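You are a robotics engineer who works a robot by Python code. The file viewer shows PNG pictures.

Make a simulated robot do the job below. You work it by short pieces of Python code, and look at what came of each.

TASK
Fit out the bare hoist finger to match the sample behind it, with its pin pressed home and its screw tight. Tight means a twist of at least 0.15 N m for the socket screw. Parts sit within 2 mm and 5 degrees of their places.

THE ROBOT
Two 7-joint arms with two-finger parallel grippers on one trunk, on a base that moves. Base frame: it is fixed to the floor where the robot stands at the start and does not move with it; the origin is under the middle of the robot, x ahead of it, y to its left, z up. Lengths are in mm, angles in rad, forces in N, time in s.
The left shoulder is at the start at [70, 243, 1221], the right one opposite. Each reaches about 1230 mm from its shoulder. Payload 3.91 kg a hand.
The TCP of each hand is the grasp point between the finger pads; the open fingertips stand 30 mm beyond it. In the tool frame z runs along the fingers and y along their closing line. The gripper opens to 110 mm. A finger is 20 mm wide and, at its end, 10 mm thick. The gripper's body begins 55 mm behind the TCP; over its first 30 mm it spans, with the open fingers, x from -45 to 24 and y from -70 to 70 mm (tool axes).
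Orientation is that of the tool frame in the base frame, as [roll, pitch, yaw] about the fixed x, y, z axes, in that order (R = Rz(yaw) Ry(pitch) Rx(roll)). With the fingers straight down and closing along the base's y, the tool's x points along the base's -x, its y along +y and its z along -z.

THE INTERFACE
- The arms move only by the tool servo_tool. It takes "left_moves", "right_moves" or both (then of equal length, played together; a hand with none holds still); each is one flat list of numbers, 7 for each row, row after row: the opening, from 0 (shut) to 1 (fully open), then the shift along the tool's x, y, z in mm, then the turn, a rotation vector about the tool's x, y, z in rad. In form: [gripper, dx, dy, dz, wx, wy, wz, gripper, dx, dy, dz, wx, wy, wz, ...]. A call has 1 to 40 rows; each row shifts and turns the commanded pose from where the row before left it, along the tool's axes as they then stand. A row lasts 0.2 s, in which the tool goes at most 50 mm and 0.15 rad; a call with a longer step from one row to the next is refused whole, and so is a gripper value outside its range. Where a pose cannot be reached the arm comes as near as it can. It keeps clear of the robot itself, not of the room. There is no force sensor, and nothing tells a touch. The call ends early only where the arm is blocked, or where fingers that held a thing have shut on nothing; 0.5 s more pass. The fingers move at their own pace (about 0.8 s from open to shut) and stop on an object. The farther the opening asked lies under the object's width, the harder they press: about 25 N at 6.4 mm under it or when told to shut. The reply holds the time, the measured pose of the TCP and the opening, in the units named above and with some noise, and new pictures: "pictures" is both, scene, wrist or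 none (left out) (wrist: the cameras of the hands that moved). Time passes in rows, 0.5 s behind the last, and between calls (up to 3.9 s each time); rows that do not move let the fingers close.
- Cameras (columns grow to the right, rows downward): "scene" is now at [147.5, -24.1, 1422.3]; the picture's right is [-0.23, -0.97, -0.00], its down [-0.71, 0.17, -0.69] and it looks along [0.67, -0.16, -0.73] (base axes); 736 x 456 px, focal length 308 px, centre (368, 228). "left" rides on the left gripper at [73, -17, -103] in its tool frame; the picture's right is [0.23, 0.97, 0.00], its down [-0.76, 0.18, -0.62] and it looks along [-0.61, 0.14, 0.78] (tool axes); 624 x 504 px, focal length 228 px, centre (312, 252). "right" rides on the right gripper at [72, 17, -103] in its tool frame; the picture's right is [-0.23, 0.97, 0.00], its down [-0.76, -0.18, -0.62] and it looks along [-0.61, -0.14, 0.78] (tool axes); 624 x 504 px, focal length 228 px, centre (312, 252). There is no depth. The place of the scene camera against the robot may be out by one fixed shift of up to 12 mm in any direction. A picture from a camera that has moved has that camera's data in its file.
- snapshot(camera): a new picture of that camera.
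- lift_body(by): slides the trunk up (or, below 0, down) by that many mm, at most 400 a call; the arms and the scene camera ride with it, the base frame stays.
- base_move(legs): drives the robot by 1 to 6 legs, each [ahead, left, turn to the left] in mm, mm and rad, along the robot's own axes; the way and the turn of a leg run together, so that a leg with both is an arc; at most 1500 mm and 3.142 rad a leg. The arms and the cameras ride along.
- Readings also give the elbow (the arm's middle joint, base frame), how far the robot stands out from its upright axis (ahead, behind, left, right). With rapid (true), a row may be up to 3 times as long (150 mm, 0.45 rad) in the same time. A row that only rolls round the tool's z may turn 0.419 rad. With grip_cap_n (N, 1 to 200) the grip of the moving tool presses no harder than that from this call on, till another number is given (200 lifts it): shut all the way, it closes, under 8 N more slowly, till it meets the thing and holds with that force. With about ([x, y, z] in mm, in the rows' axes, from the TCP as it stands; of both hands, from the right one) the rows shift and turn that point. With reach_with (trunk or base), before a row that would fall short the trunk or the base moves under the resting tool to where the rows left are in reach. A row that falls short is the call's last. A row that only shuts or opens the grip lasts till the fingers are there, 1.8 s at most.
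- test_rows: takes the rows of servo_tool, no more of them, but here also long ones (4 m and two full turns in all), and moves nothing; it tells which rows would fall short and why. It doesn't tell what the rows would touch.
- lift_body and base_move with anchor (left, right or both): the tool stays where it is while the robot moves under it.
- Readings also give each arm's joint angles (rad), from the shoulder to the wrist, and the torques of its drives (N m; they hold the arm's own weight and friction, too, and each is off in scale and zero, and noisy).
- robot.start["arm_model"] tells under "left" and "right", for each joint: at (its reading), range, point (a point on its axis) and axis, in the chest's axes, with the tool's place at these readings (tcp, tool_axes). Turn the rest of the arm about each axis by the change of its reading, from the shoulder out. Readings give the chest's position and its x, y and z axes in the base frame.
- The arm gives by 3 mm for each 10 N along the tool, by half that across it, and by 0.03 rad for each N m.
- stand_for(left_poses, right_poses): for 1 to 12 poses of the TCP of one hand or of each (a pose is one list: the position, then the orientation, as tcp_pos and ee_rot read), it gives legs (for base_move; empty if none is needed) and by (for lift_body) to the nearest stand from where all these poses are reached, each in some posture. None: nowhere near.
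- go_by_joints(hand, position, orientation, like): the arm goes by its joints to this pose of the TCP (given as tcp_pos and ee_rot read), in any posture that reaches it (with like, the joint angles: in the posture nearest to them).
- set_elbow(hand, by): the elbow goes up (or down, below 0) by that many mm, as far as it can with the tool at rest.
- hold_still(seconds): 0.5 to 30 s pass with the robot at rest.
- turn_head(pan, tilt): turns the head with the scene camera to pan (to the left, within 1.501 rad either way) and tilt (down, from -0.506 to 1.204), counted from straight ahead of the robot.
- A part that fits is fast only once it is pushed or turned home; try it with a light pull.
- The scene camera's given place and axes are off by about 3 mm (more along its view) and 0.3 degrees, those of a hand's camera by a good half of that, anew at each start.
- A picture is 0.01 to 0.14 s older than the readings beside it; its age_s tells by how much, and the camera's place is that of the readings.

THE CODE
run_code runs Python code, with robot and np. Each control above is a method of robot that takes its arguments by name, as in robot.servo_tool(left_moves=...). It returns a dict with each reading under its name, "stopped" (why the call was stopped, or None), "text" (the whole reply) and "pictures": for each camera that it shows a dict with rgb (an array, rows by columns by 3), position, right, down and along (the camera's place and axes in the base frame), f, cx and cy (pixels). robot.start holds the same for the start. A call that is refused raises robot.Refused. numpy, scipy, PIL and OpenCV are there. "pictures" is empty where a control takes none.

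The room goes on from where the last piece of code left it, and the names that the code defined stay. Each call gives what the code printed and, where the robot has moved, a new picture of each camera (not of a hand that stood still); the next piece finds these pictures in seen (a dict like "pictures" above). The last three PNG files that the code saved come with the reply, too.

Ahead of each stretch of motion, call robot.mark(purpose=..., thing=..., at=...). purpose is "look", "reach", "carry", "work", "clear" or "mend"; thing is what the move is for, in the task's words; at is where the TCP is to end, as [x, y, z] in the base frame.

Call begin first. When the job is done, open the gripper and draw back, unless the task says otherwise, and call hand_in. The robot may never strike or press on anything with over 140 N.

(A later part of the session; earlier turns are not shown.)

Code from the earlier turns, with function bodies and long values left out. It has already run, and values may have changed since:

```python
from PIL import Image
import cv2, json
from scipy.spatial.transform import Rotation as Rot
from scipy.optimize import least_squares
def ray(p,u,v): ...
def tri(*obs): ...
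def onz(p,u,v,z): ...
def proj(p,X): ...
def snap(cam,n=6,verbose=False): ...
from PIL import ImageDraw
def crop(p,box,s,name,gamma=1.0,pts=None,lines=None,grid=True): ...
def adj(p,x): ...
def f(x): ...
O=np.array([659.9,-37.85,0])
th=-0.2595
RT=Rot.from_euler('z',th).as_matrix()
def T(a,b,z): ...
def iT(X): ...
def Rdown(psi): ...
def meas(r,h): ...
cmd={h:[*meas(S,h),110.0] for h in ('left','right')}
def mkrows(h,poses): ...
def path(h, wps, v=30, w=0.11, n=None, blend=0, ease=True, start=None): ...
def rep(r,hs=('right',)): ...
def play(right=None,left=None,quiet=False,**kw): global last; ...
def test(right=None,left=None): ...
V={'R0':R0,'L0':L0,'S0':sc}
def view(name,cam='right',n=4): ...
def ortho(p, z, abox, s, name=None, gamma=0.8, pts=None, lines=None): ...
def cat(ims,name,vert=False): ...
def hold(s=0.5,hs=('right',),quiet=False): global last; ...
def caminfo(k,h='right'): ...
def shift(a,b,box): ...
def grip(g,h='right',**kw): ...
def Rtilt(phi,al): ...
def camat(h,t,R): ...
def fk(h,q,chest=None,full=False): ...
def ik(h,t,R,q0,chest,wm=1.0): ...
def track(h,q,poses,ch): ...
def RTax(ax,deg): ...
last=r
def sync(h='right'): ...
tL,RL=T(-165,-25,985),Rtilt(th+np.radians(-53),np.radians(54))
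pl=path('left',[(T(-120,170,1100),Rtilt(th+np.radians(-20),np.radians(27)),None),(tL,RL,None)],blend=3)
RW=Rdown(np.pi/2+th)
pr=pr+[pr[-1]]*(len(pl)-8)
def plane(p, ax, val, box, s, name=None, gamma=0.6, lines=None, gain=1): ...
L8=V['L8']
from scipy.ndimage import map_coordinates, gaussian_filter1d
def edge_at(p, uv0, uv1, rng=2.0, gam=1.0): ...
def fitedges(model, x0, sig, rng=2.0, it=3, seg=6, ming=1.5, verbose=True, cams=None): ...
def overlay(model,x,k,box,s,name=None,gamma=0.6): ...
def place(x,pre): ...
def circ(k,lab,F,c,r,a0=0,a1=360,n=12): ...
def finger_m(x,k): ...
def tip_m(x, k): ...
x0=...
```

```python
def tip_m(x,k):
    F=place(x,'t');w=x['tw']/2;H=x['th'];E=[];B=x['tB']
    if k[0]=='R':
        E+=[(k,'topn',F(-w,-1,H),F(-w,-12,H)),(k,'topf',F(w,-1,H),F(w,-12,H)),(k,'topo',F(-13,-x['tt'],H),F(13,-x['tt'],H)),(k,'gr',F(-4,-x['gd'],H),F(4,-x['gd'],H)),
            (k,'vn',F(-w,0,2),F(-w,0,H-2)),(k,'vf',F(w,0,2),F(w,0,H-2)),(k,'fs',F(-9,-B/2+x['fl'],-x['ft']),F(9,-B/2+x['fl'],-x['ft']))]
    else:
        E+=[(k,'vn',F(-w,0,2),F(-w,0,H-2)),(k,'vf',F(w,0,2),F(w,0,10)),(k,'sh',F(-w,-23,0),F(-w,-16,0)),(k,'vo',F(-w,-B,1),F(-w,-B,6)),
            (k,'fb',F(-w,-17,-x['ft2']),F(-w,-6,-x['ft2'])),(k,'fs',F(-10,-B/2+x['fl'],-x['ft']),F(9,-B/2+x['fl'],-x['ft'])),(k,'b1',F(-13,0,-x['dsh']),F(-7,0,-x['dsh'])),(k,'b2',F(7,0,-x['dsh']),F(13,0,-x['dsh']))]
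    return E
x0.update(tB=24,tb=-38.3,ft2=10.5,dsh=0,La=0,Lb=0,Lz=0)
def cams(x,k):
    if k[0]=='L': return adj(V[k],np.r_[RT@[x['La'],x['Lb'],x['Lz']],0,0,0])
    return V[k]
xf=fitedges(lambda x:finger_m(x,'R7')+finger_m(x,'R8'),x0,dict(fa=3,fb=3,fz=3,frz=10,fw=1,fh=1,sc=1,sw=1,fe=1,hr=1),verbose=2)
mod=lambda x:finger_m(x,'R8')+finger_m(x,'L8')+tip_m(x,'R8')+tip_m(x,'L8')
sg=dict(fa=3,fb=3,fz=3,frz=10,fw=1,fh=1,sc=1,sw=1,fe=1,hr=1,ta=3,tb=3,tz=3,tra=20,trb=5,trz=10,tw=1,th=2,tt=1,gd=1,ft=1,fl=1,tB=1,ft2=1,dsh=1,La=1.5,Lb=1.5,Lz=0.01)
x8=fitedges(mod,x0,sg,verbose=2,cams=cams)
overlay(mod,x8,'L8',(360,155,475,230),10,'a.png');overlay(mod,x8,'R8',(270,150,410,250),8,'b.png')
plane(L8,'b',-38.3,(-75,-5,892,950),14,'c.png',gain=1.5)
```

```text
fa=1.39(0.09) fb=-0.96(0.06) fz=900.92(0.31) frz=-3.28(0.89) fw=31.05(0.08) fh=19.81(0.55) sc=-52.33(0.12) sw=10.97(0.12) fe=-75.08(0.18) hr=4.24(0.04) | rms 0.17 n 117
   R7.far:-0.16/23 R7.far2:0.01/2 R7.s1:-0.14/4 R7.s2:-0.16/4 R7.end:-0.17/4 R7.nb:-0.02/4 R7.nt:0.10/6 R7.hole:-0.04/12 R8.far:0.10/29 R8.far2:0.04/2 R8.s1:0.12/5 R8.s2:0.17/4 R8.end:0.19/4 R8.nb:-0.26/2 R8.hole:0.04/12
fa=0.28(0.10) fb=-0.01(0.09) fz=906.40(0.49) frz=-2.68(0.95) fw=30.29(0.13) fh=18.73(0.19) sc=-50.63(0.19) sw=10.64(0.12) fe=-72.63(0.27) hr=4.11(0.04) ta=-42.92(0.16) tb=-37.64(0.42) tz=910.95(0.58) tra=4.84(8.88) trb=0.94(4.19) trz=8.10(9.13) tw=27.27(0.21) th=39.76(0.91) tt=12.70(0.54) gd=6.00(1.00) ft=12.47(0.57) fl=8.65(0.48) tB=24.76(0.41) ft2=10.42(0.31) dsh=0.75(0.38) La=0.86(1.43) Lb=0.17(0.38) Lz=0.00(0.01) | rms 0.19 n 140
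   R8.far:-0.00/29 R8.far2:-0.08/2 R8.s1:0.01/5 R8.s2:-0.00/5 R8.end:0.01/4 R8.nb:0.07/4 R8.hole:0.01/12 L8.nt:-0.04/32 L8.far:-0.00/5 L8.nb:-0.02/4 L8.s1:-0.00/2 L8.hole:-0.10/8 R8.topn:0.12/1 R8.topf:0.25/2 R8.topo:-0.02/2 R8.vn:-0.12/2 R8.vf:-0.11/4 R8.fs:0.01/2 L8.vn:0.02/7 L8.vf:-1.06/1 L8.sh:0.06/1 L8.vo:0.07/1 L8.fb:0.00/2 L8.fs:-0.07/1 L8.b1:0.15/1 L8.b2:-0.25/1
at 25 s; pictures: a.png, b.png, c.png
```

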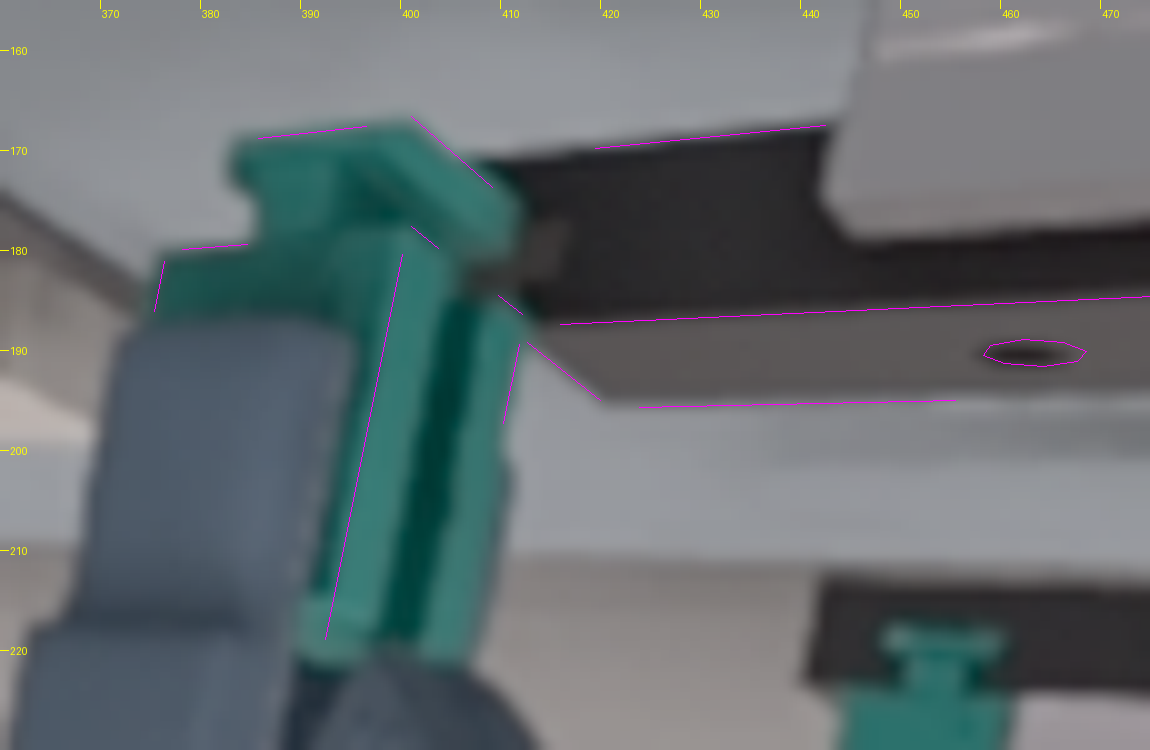

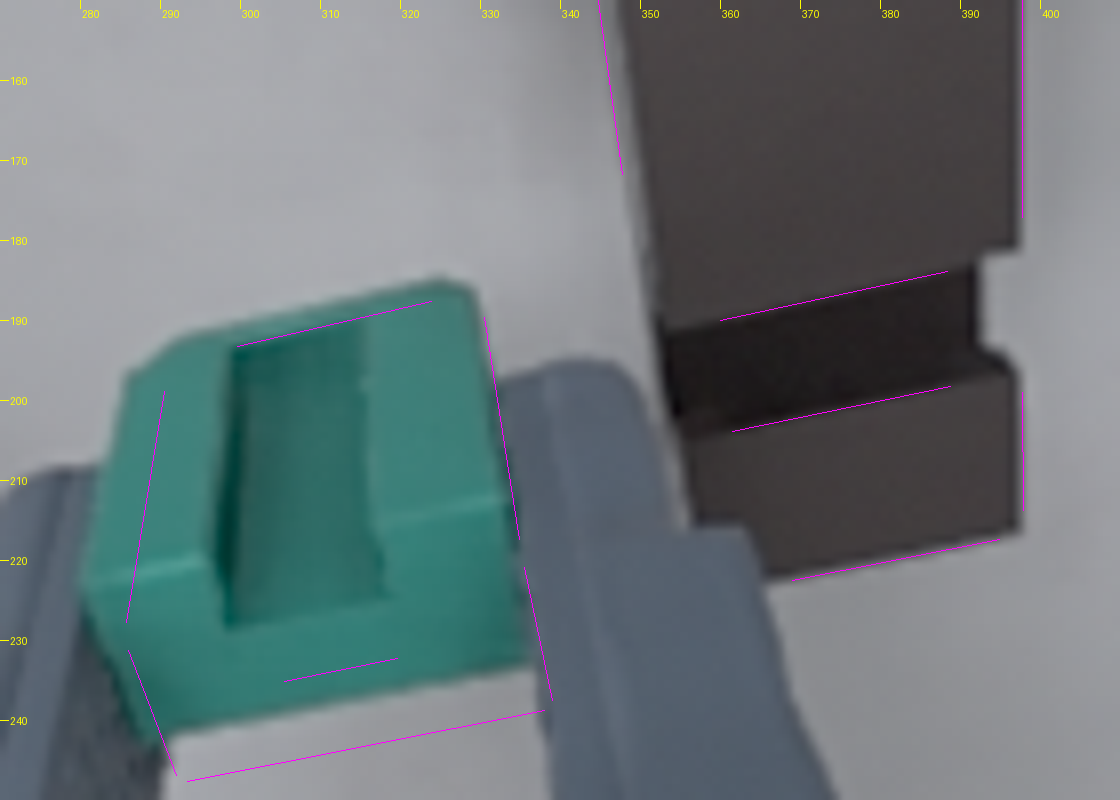

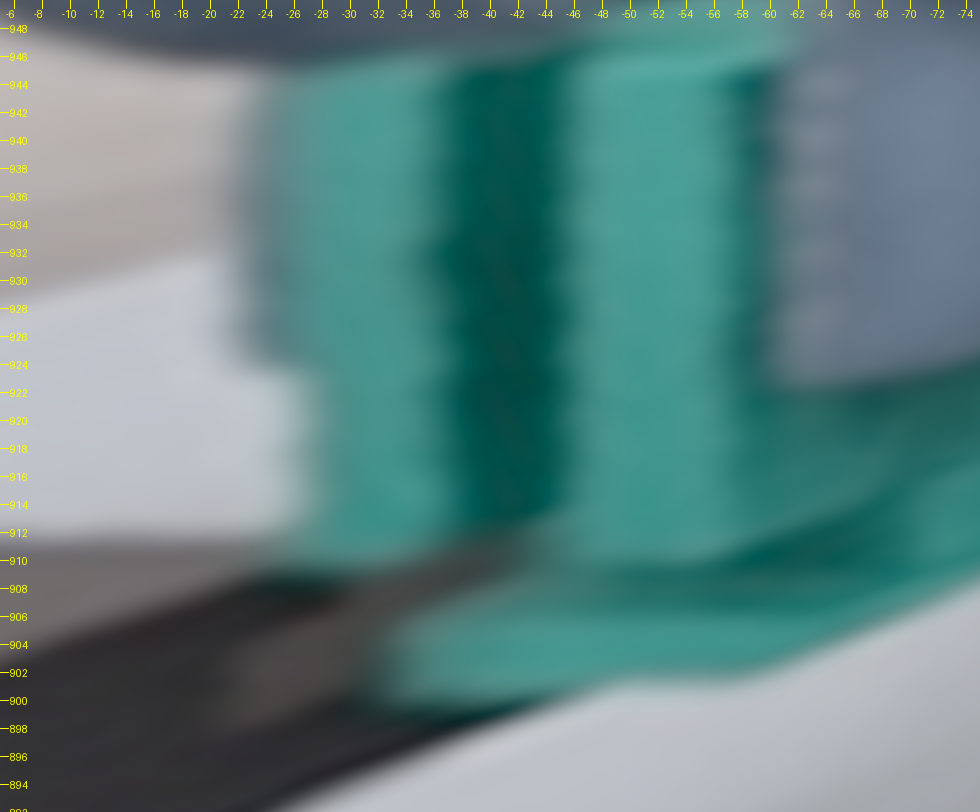

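```python
R8=V['R8']
for z in (943,945.5):
    P=np.array([iT(onz(R8,u,v,z)) for u,v in ((280,223.5),(333,212.3),(288,243.3),(336.7,233))]);print(P,np.linalg.norm(P[1]-P[0]),np.linalg.norm(P[3]-P[2]))
for z in (908,911):
    P=np.array([iT(onz(R8,u,v,z)) for u,v in ((285.3,196.8),(329,186.8))]);print(P,np.linalg.norm(P[1]-P[0]))
x1=dict(x0);x1.update(ta=-44,tb=-37.3,th=34,fa=.3,fz=906.4,sc=-50.6,fe=-72.6,La=-1,Lb=.5,fl=8.3)
x8=fitedges(mod,x1,sg,verbose=2,cams=cams,rng=2.5)
overlay(mod,x8,'R8',(270,150,410,250),8,'b.png')
```

```text
[[-60.5  -37.74 943.  ]
 [-29.85 -37.63 943.  ]
 [-60.19 -52.18 943.  ]
 [-30.12 -51.58 943.  ]] 30.65725569784875 30.066581905860843
[[-59.75 -36.35 945.5 ]
 [-29.78 -36.25 945.5 ]
 [-59.44 -50.48 945.5 ]
 [-30.05 -49.89 945.5 ]] 29.972941954593164 29.395452845462295
[[-60.71 -37.57 908.  ]
 [-30.04 -37.46 908.  ]] 30.673663380350533
[[-60.02 -36.31 911.  ]
 [-29.97 -36.2  911.  ]] 30.047670250139376
fa=0.35(0.09) fb=-0.07(0.09) fz=906.01(0.46) frz=-2.71(0.94) fw=30.37(0.12) fh=18.82(0.18) sc=-50.77(0.18) sw=10.66(0.12) fe=-72.83(0.26) hr=4.12(0.04) ta=-44.69(0.16) tb=-36.52(0.36) tz=911.50(0.56) tra=-11.56(9.90) trb=-3.06(4.68) trz=3.90(5.80) tw=30.30(0.21) th=32.65(0.67) tt=14.86(0.35) gd=6.76(0.35) ft=13.23(0.51) fl=7.44(0.44) tB=24.28(0.35) ft2=10.18(0.33) dsh=0.71(0.41) La=-0.30(1.35) Lb=0.51(0.37) Lz=0.00(0.01) | rms 0.19 n 151
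   R8.far:-0.00/29 R8.far2:-0.08/2 R8.s1:0.00/5 R8.s2:-0.00/5 R8.end:0.00/4 R8.nb:0.07/4 R8.hole:0.01/12 L8.nt:-0.04/32 L8.far:0.01/5 L8.nb:-0.02/4 L8.s1:0.00/2 L8.hole:-0.09/8 R8.topn:-0.13/3 R8.topf:0.22/3 R8.topo:0.00/7 R8.gr:0.01/2 R8.vn:0.10/4 R8.vf:-0.08/3 R8.fs:0.04/3 L8.vn:-0.00/5 L8.vf:0.11/1 L8.sh:0.10/1 L8.vo:-0.00/1 L8.fb:0.01/2 L8.fs:-0.07/2 L8.b1:0.19/1 L8.b2:-0.34/1
at 25 s; pictures: b.png
```

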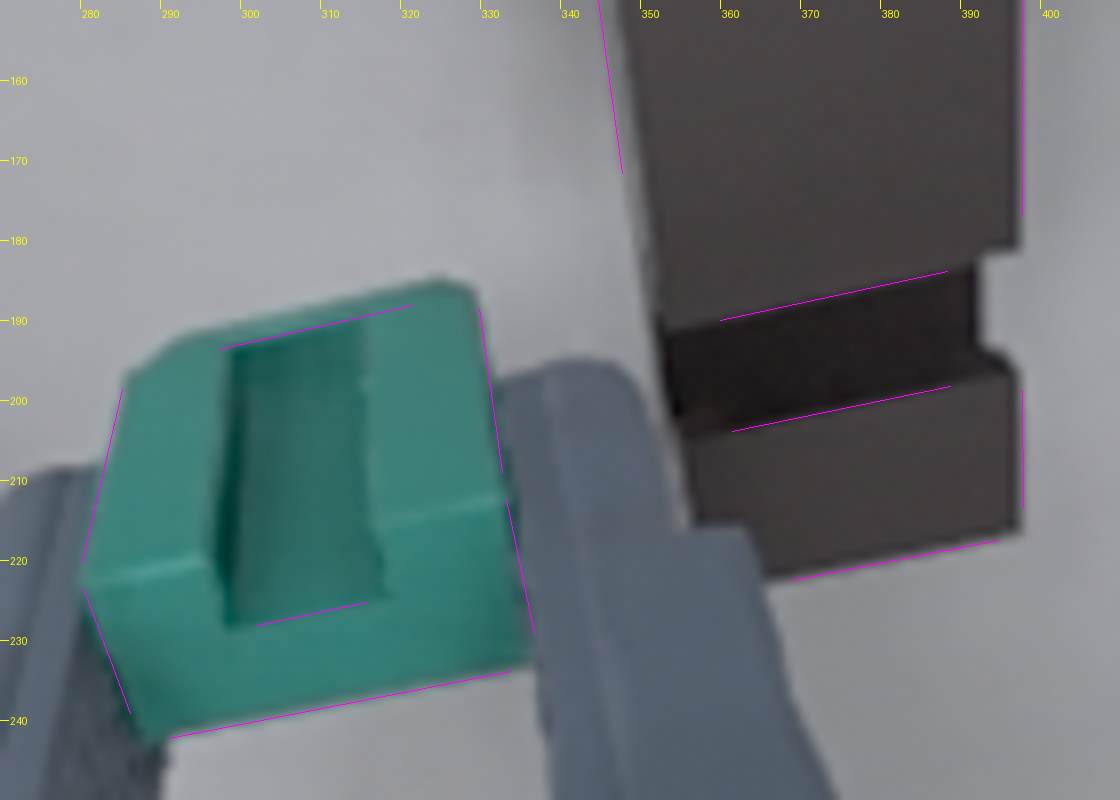

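```python
view('L8','left',16);L8=V['L8']
def sharp(p,sig=0.9,k=0.01):
    a=np.array(p['rgb'],float);H,W=a.shape[:2]
    fy=np.fft.fftfreq(H)[:,None];fx=np.fft.fftfreq(W)[None,:];G=np.exp(-2*np.pi**2*sig**2*(fx**2+fy**2))
    q=dict(p);q['rgb']=np.stack([np.fft.ifft2(np.fft.fft2(a[...,c])*G*(1+k)/(G*G+k)).real for c in range(3)],-1).clip(0,255);return q
Ls=sharp(L8)
plane(Ls,'a',-59.8,(-66,-18,896,924),24,'a.png',gain=1.7,gamma=0.7)
plane(Ls,'a',185,(-76,-28,884,925),20,'b.png',gain=1.7,gamma=0.7)
view('R8','right',10)
crop(V['R8'],(275,178,340,232),17,'c.png',1.0)
```

```text
at 25 s; pictures: a.png, b.png, c.png
```

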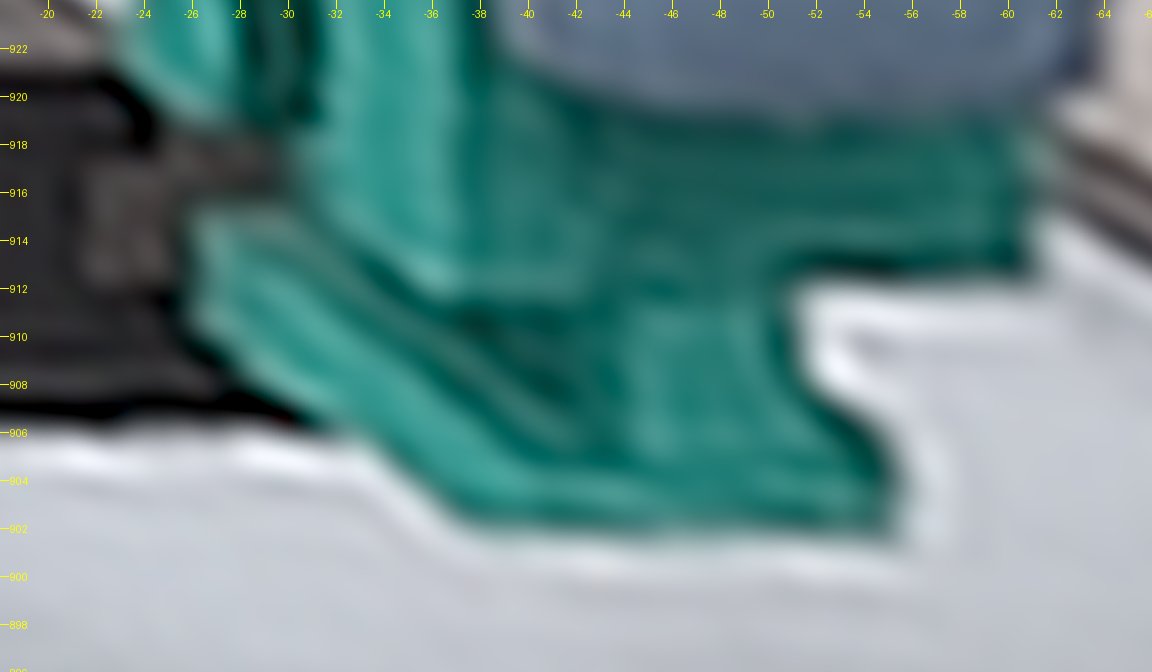

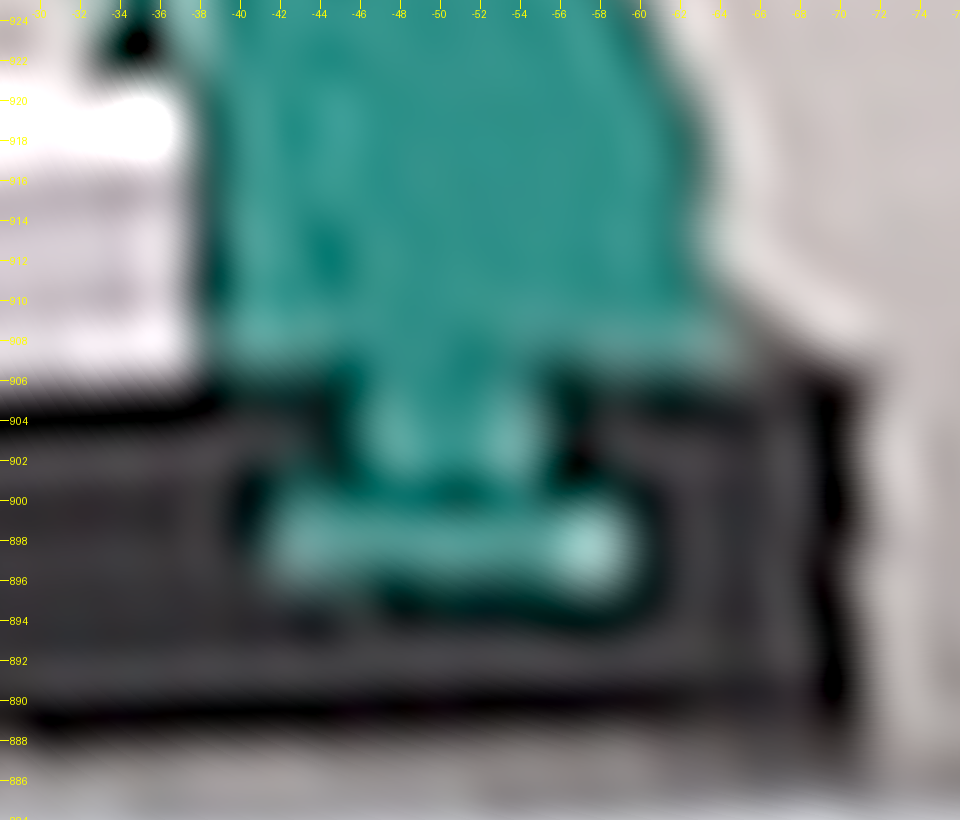

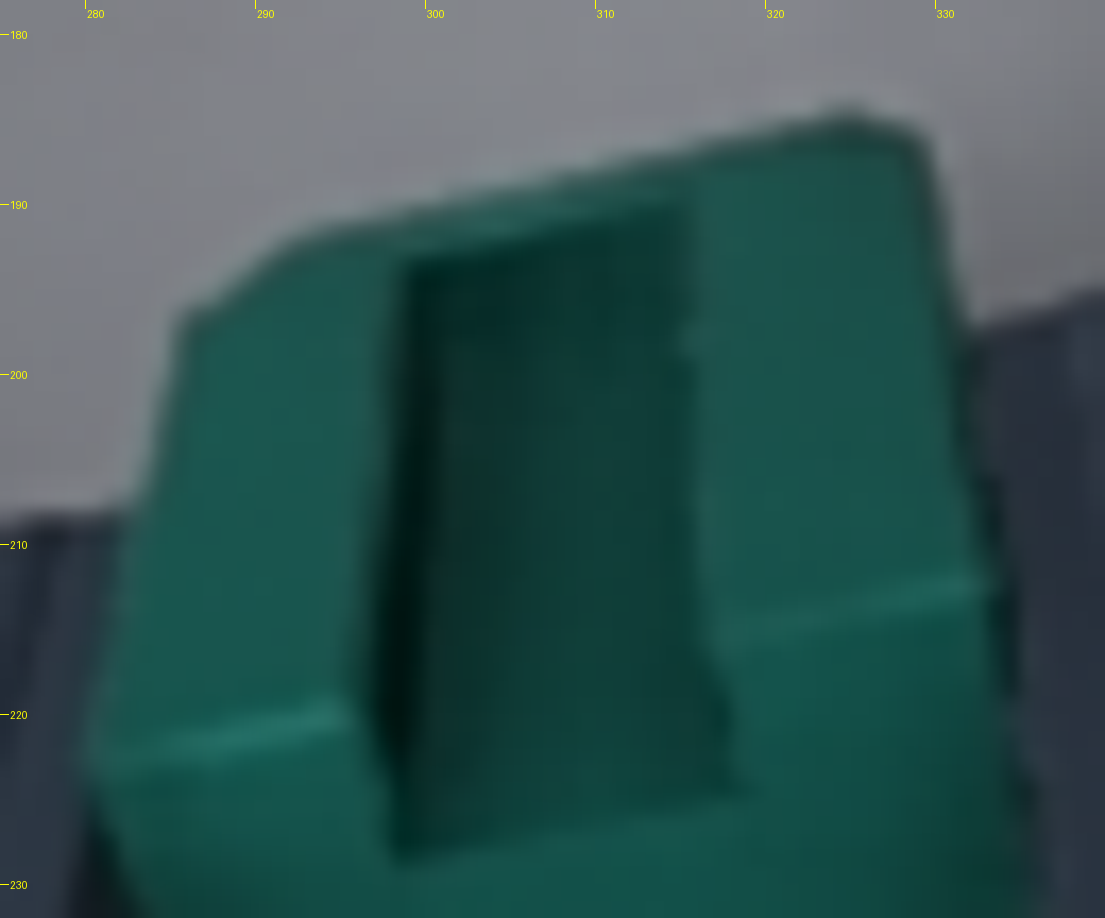

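```python
def rel(da=0,db=0,dz=0,rot=(0,0,0),g=None,n=None,v=5,h='right',tail=0,**kw):
    R2=Rot.from_rotvec(RT@np.array(rot)/1000).as_matrix()@cmd[h][1]
    ps=path(h,[(cmd[h][0]+RT@np.array([da,db,dz],float),R2,g)],v=v,n=n)
    return play(**{h:ps+[ps[-1]]*tail},**kw)
def cur(h='right'): return iT(meas(last,h)[0])
robot.mark(purpose='carry',thing='green tip',at=T(2.4,-50.7,946.3).tolist())
r=rel(10.5,-2.7,-4.6,rot=(0,0,-4),n=4,tail=1)
view('R9');view('L9','left',8)
plane(sharp(V['L9'],0.8,0.03),'a',-15,(-75,-28,884,925),20,'a.png',gain=1.7,gamma=0.7)
ortho(V['R9'],906,(-55,25,-80,10),12,'b.png',gamma=0.6)
```

```text
right t 25.9 T [-34.62 -50.83 946.2 ] err(T) [-1.12 -0.13 -0.2 ] rot mrad [2.01 2.59 0.71] open 29.0
   q [-0.77  2.31  0.35  2.13 -1.36  0.85 -0.42] tau [32.21 19.12 10.37 -3.76 -0.47  0.21  0.07] elbow [331.2, -346.8, 1466.0] chest [-6.9, 286.8, 1220.0]
at 26 s; pictures: scene, right, a.png, b.png
```

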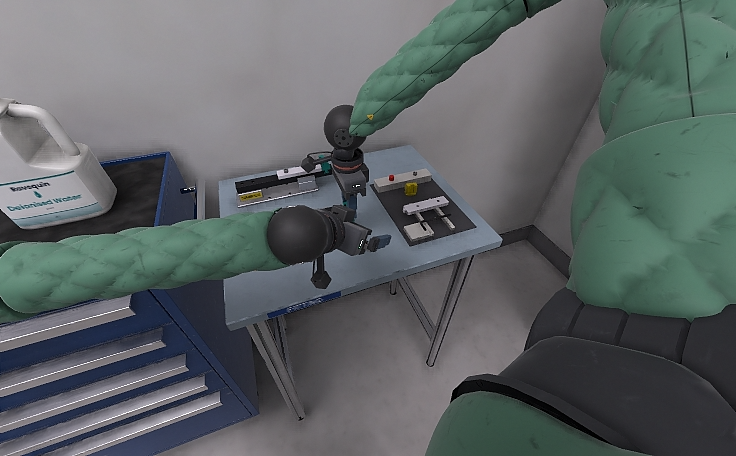

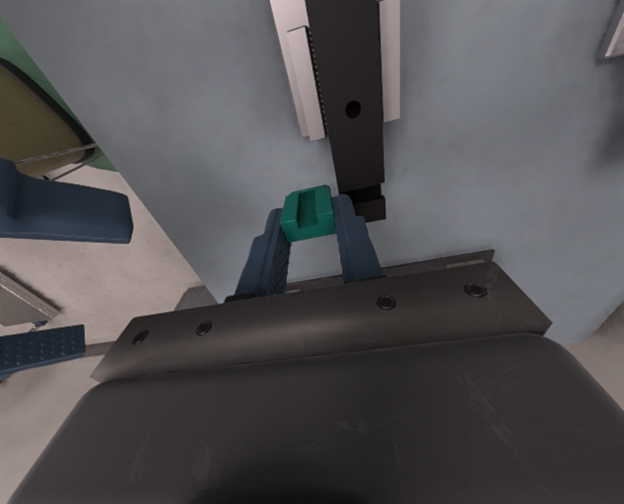

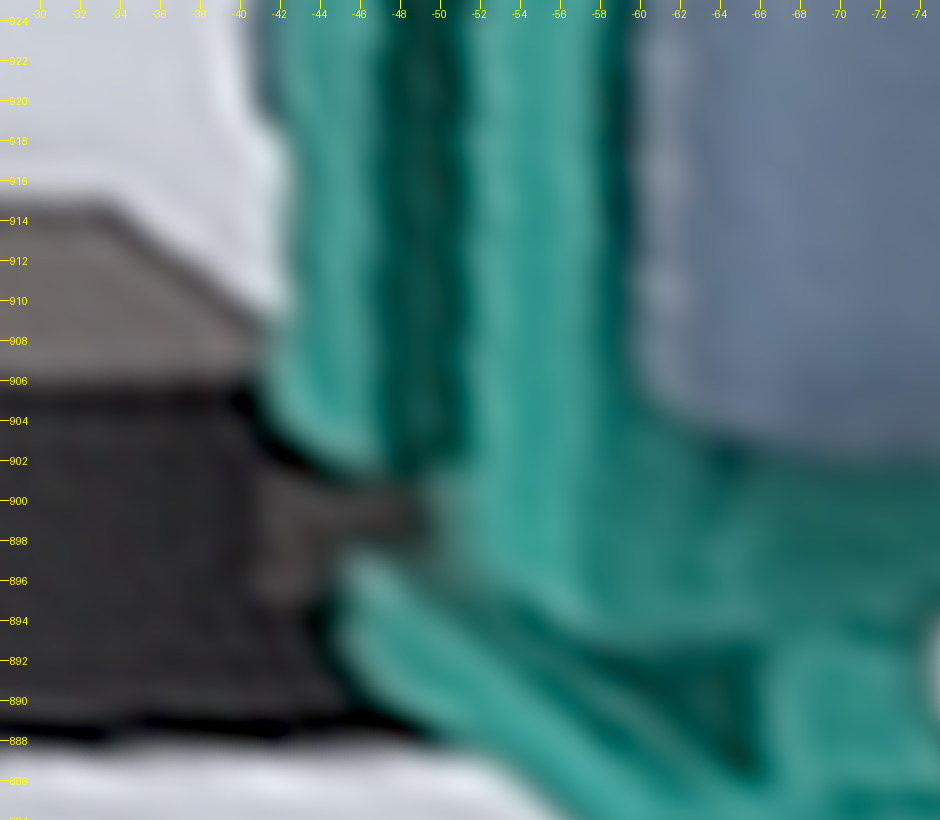

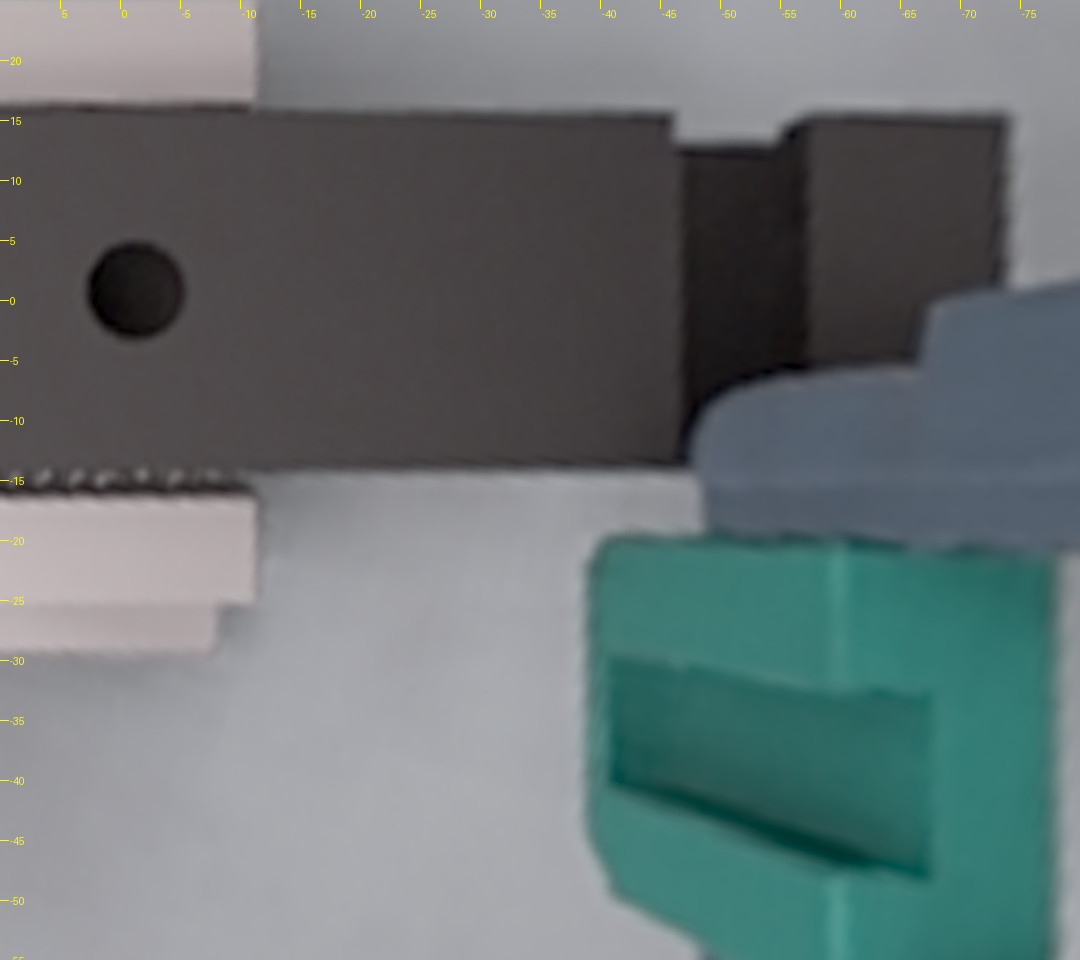

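```python
def cams2(x,k):
    if k[0]=='L': return adj(dict(V[k],**{j:V['L8'][j] for j in ('position','right','down','along')}),np.r_[RT@[x['La'],x['Lb'],x['Lz']],0,0,0])
    return adj(V[k],np.r_[RT@[x.get('Ra',0),x.get('Rb',0),x.get('Rz',0)],0,0,0])
def tipfit(kr,kl,init,verbose=2):
    mod=lambda x:[e for e in finger_m(x,kr)+finger_m(x,kl)+tip_m(x,kr)+tip_m(x,kl) if (e[0][0],e[1]) not in (('R','nb'),('R','end'),('R','s2'))]
    x=dict(x8);x.update(Ra=0,Rb=0,Rz=0);x.update(init)
    return fitedges(mod,x,dict(ta=3,tb=3,tz=3,tra=10,trz=10,Ra=2,Rb=2,Rz=.7,Lb=.3,Lz=.3),cams=cams2,verbose=verbose)
x9=tipfit('R9','L9',dict(ta=-35.5,tb=-39.2,tz=906.6,Ra=-.5,Rb=1.2))
plane(sharp(V['L9'],0.8,0.03),'a',x9['ta']-15,(-68,-20,890,918),24,'a.png',gain=1.7,gamma=0.7)
print(V['L9']['position'],V['L8']['position'],shift('L8','L9',(440,110,530,200)))
```

```text
ta=-35.29(0.12) tb=-39.59(0.13) tz=906.83(0.16) tra=-14.87(3.56) trz=5.14(5.37) Ra=-0.68(0.07) Rb=1.19(0.10) Rz=-0.25(0.26) Lb=0.65(0.13) Lz=0.09(0.04) | rms 0.35 n 139
   R9.far:0.03/29 R9.far2:-0.57/3 R9.s1:-0.13/5 R9.hole:-0.01/12 L9.nt:-0.03/32 L9.far:0.00/5 L9.nb:-0.03/4 L9.s1:-0.02/2 L9.hole:-0.10/8 R9.topn:-0.23/3 R9.topf:0.39/3 R9.topo:-0.02/7 R9.gr:0.04/2 R9.vn:-0.04/4 R9.vf:0.27/4 R9.fs:0.11/2 L9.vn:-0.15/5 L9.vf:0.22/1 L9.sh:0.19/1 L9.vo:0.03/1 L9.fb:0.09/2 L9.fs:-0.40/2 L9.b1:0.22/1 L9.b2:-0.29/1
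[430.3  88.3 986.4] [430.3  88.1 986.4] [-0.17 -0.06]
at 26 s; pictures: a.png
```

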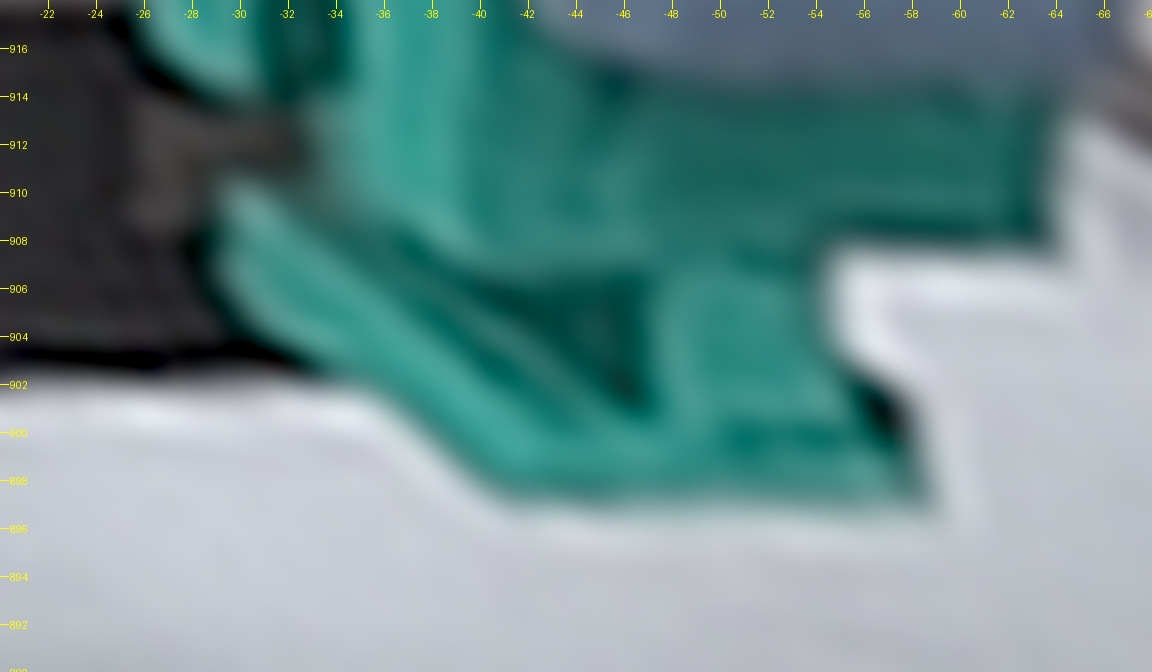

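```python
robot.mark(purpose='work',thing='green tip',at=T(1.5,-50.8,946.2).tolist())
r=rel(12,0,0,n=6)
view('R10');view('L10','left',6)
x10=tipfit('R10','L10',dict(ta=x9['ta']+cur()[0]+34.6,tb=-39.5,tz=906.8,Ra=-.5,Rb=1.2),1)
print(shift('R9','R10',(283,205,330,235)))
plane(sharp(V['L10'],0.8,0.03),'a',-15,(-75,-28,884,925),20,'a.png',gain=1.7,gamma=0.7)
ortho(V['R10'],906,(-55,25,-80,10),10,'b.png',gamma=0.6)
```

```text
right t 27.4 T [-20.42 -50.89 946.5 ] err(T) [ 1.08 -0.19  0.1 ] rot mrad [2.   0.59 0.7 ] open 29.0
   q [-0.78  2.32  0.36  2.09 -1.34  0.85 -0.45] tau [28.93 19.24  9.88 -3.63 -0.5   0.05  0.18] elbow [340.6, -342.5, 1463.8] chest [-7.2, 286.9, 1220.1]
ta=-22.20(0.13) tb=-39.53(0.16) tz=906.44(0.26) tra=-11.99(4.58) trz=8.35(5.55) Ra=0.00(0.07) Rb=0.69(0.16) Rz=-1.57(0.43) Lb=0.33(0.14) Lz=-0.05(0.04) | rms 0.33 n 118
[0.01 0.09]
at 27 s; pictures: scene, right, a.png, b.png
```

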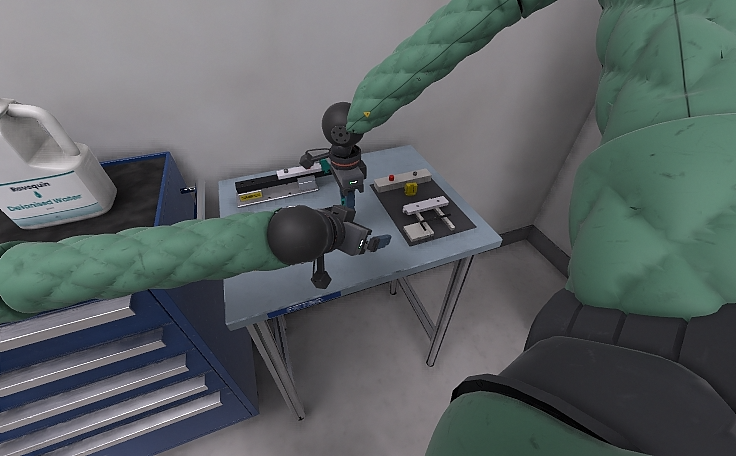

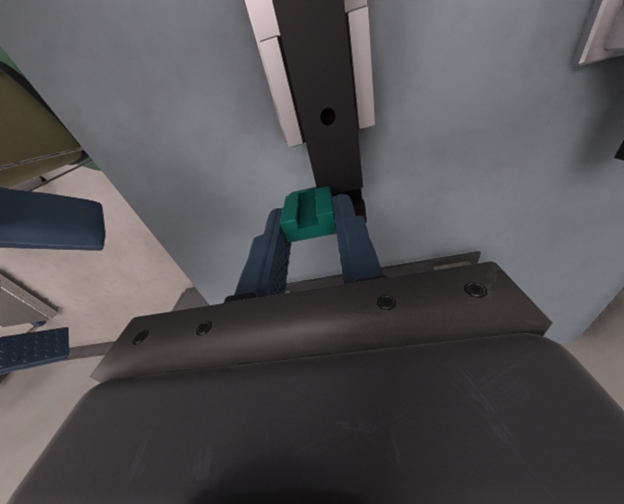

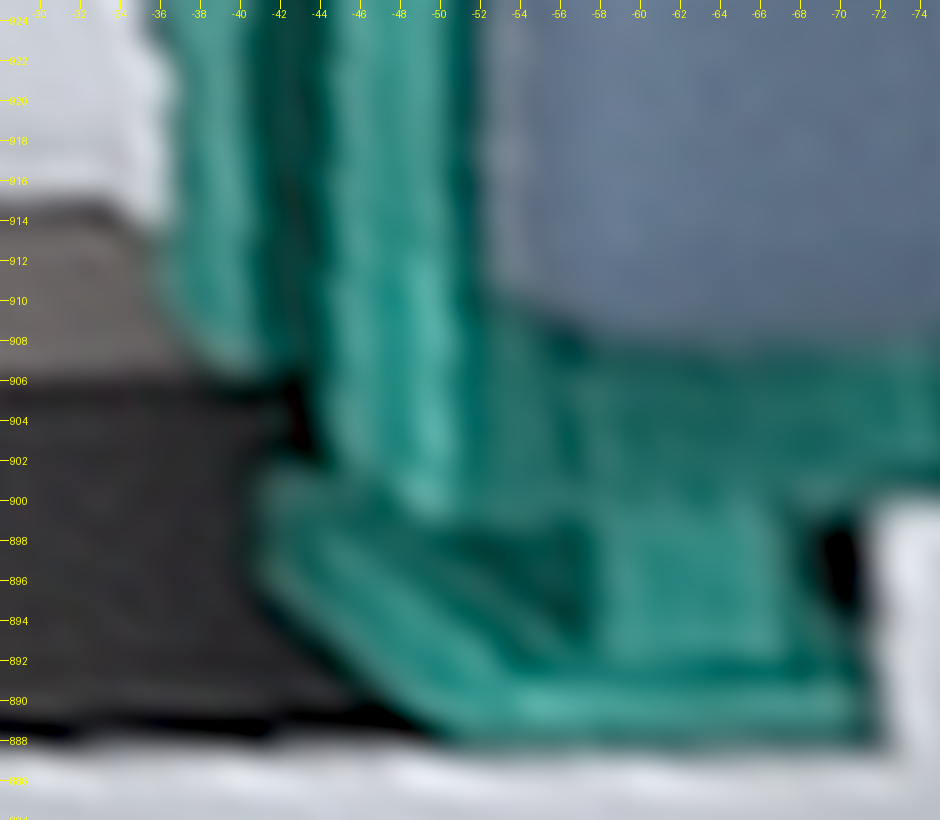

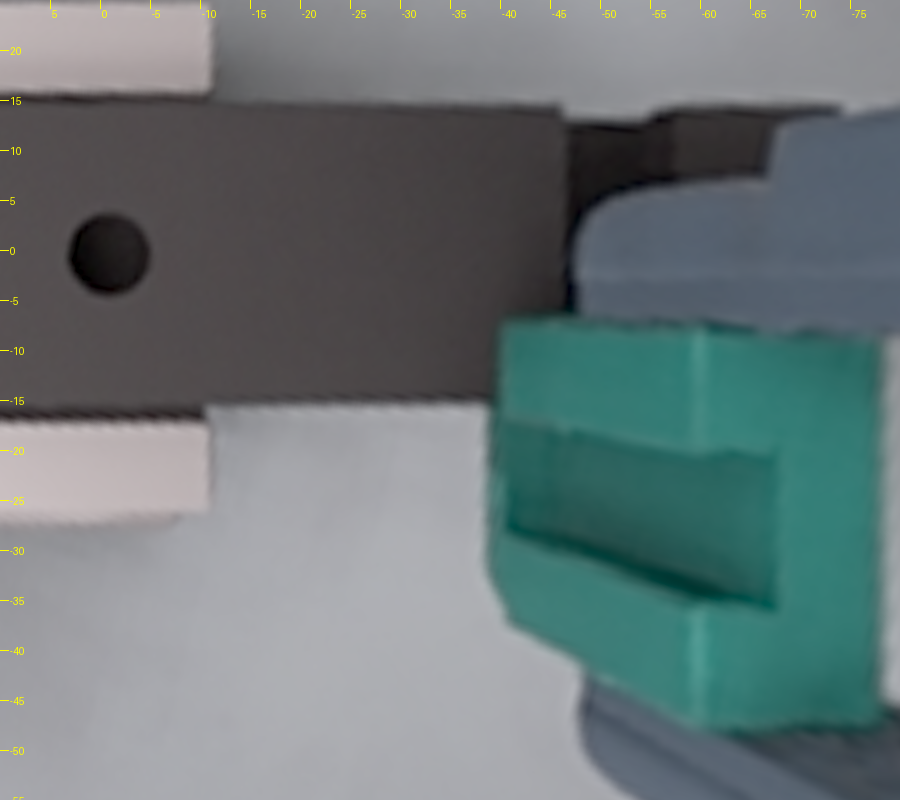

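```python
r=rel(21.8,0,0,n=8)
view('R11');view('L11','left',6)
plane(sharp(V['L11'],0.8,0.03),'a',-15,(-75,-28,884,925),16,'a.png',gain=1.7,gamma=0.7)
ortho(V['R11'],906,(-30,30,-70,10),15,'b.png',gamma=0.6)
```

```text
right t 29.5 T [  0.05 -50.84 948.  ] err(T) [-0.25 -0.14  1.6 ] rot mrad [2.   0.59 0.7 ] open 29.0
   q [-0.8   2.32  0.38  2.05 -1.31  0.86 -0.49] tau [32.01 18.19 11.45 -4.62 -0.37  0.21 -0.01] elbow [345.1, -343.1, 1458.2] chest [-7.1, 287.0, 1220.0]
at 29 s; pictures: scene, right, a.png, b.png
```

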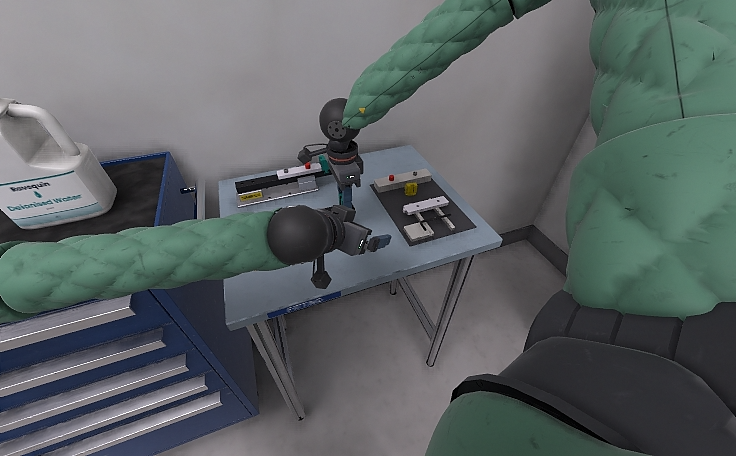

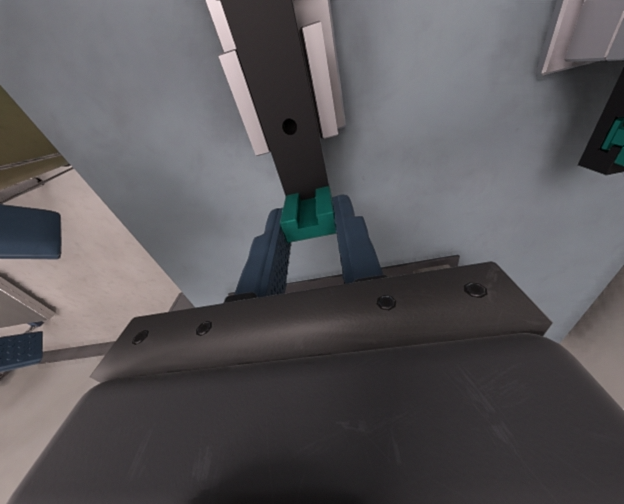

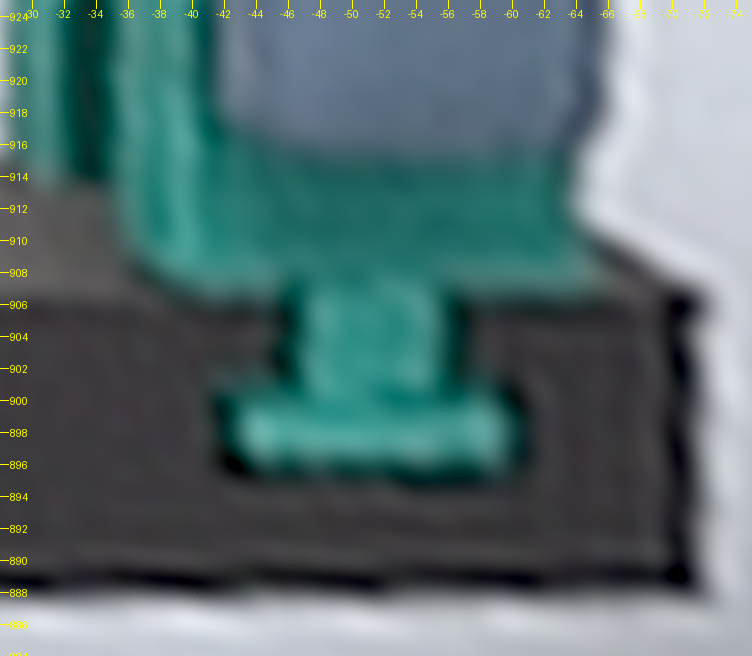

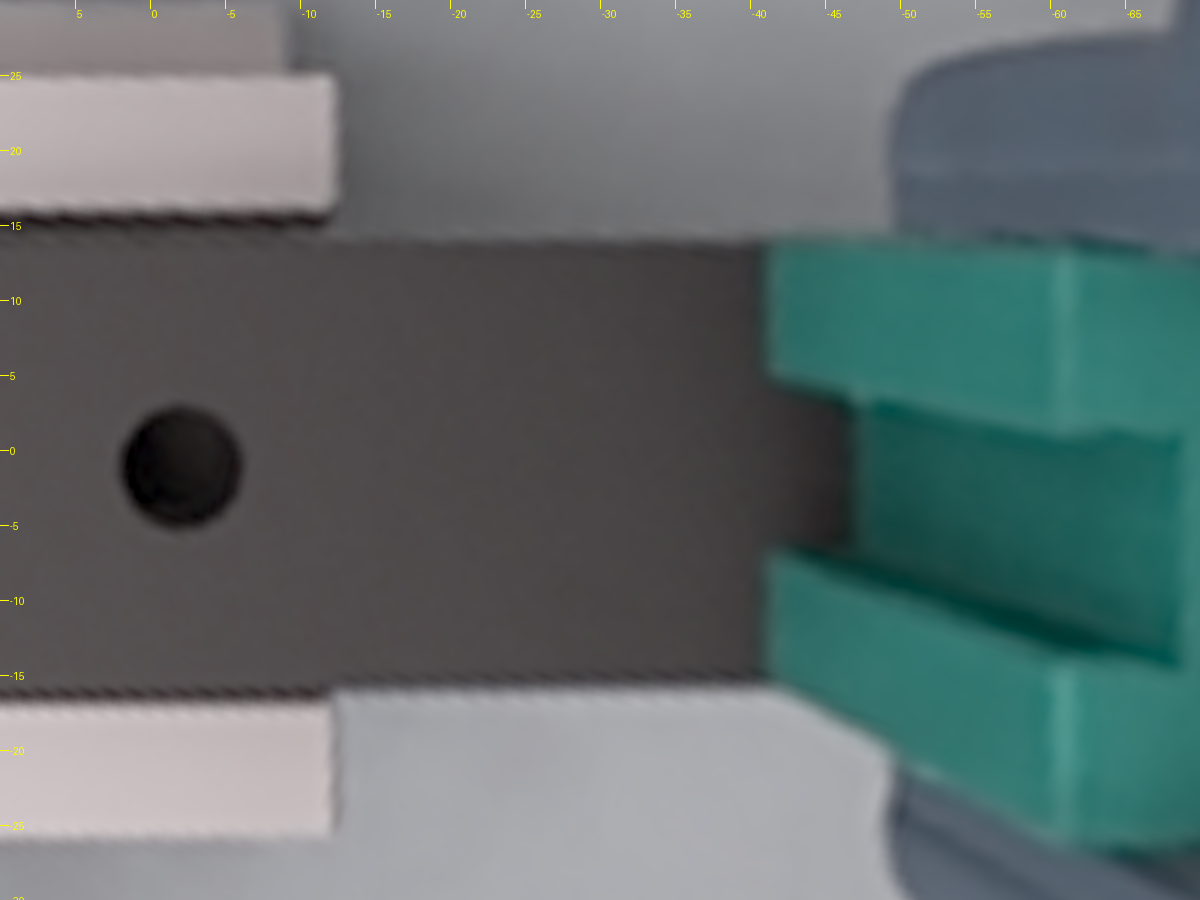

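```python
cat([ortho(V[k],877,(-55,-5,-345,-195),8) for k in ('R0','R6','R4')],'a.png',True)
pr=path('right',[(cmd['right'][0]+[0,0,50],None,48),(T(-28,-274,985),RW,48),(T(-28,-274,925),None,None)],blend=1.2)
print(len(pr));test(right=pr)
```

```text
14
every row is in reach
at 29 s; pictures: scene, a.png
```

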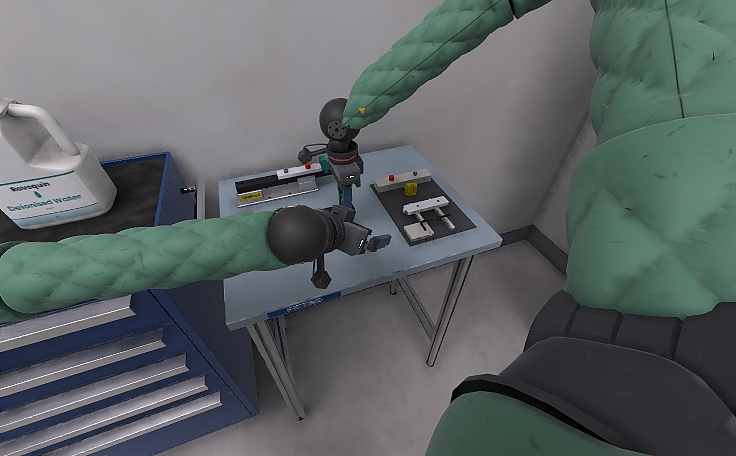

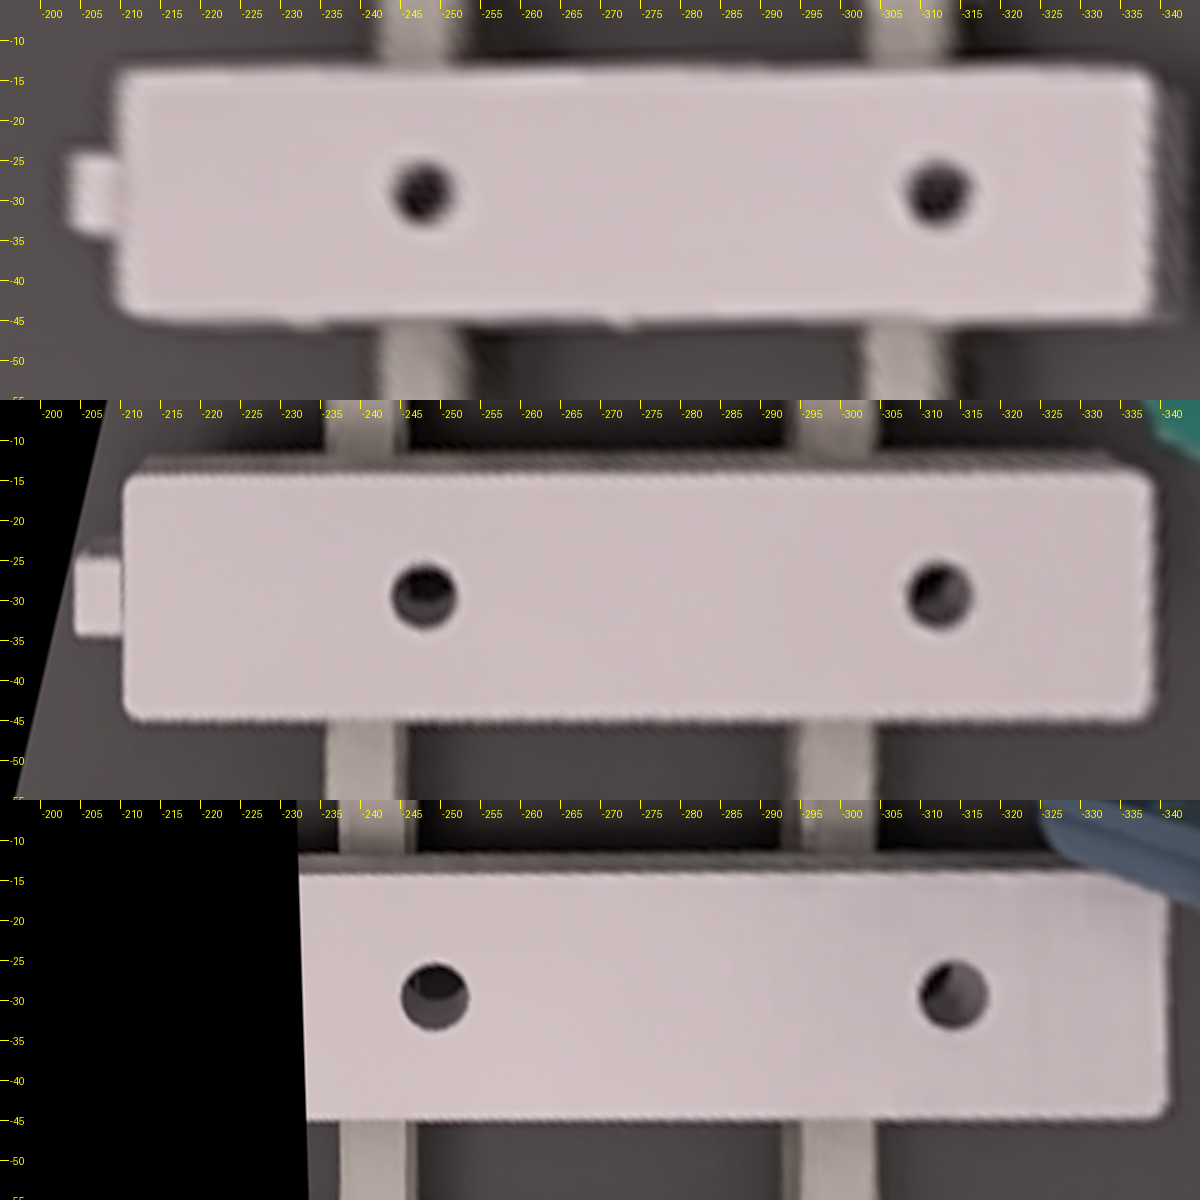

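```python
robot.mark(purpose='clear',thing='green tip',at=(cmd['right'][0]+[0,0,40]).tolist())
r=grip(46)
view('R12')
r=play(right=path('right',[(cmd['right'][0]+[0,0,40],None,None)],n=3))
view('R13');view('L13','left',8)
robot.mark(purpose='reach',thing='plate',at=T(-28,-274,899).tolist())
pr=path('right',[(T(-20,-200,985),RW,None),(T(-27.8,-274,950),RW,None),(T(-27.8,-274,920),None,None)],blend=1.2)
r=play(right=pr)
view('R14')
cat([ortho(V[k],906,(-25,25,-70,75),8,gamma=0.6) for k in ('R12','R13')],'a.png',True)
ortho(V['R14'],877,(-65,5,-345,-195),8,'b.png')
```

```text
right t 30.2 T [  1.39 -51.21 945.9 ] err(T) [ 1.09 -0.51 -0.5 ] rot mrad [4.01 2.58 0.71] open 46.5
   q [-0.81  2.32  0.38  2.04 -1.31  0.86 -0.49] tau [33.43 19.4  10.58 -2.94 -0.38  0.05 -0.11] elbow [344.1, -339.0, 1459.1] chest [-6.7, 286.7, 1220.0]
right t 31.2 T [ -0.05 -48.9  985.5 ] err(T) [-0.35  1.8  -0.9 ] rot mrad [4.01 2.58 0.71] open 46.5
   q [-0.74  2.31  0.39  2.06 -1.26  0.92 -0.52] tau [31.47 20.5  11.23 -4.74 -0.26  0.46  0.03] elbow [324.1, -343.3, 1476.1] chest [-7.0, 286.9, 1220.0]
right t 33.9 T [ -29.   -273.86  918.  ] err(T) [-1.2   0.14 -2.  ] rot mrad [ 4.    2.59 -3.29] open 46.5
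   q [-0.43  1.92 -0.01  2.03 -1.47  1.02 -0.81] tau [20.82 37.42 11.94 -0.5  -0.35  0.33 -0.07] elbow [158.0, -463.2, 1374.1] chest [-7.9, 284.3, 1221.0]
at 34 s; pictures: scene, right, a.png, b.png
```

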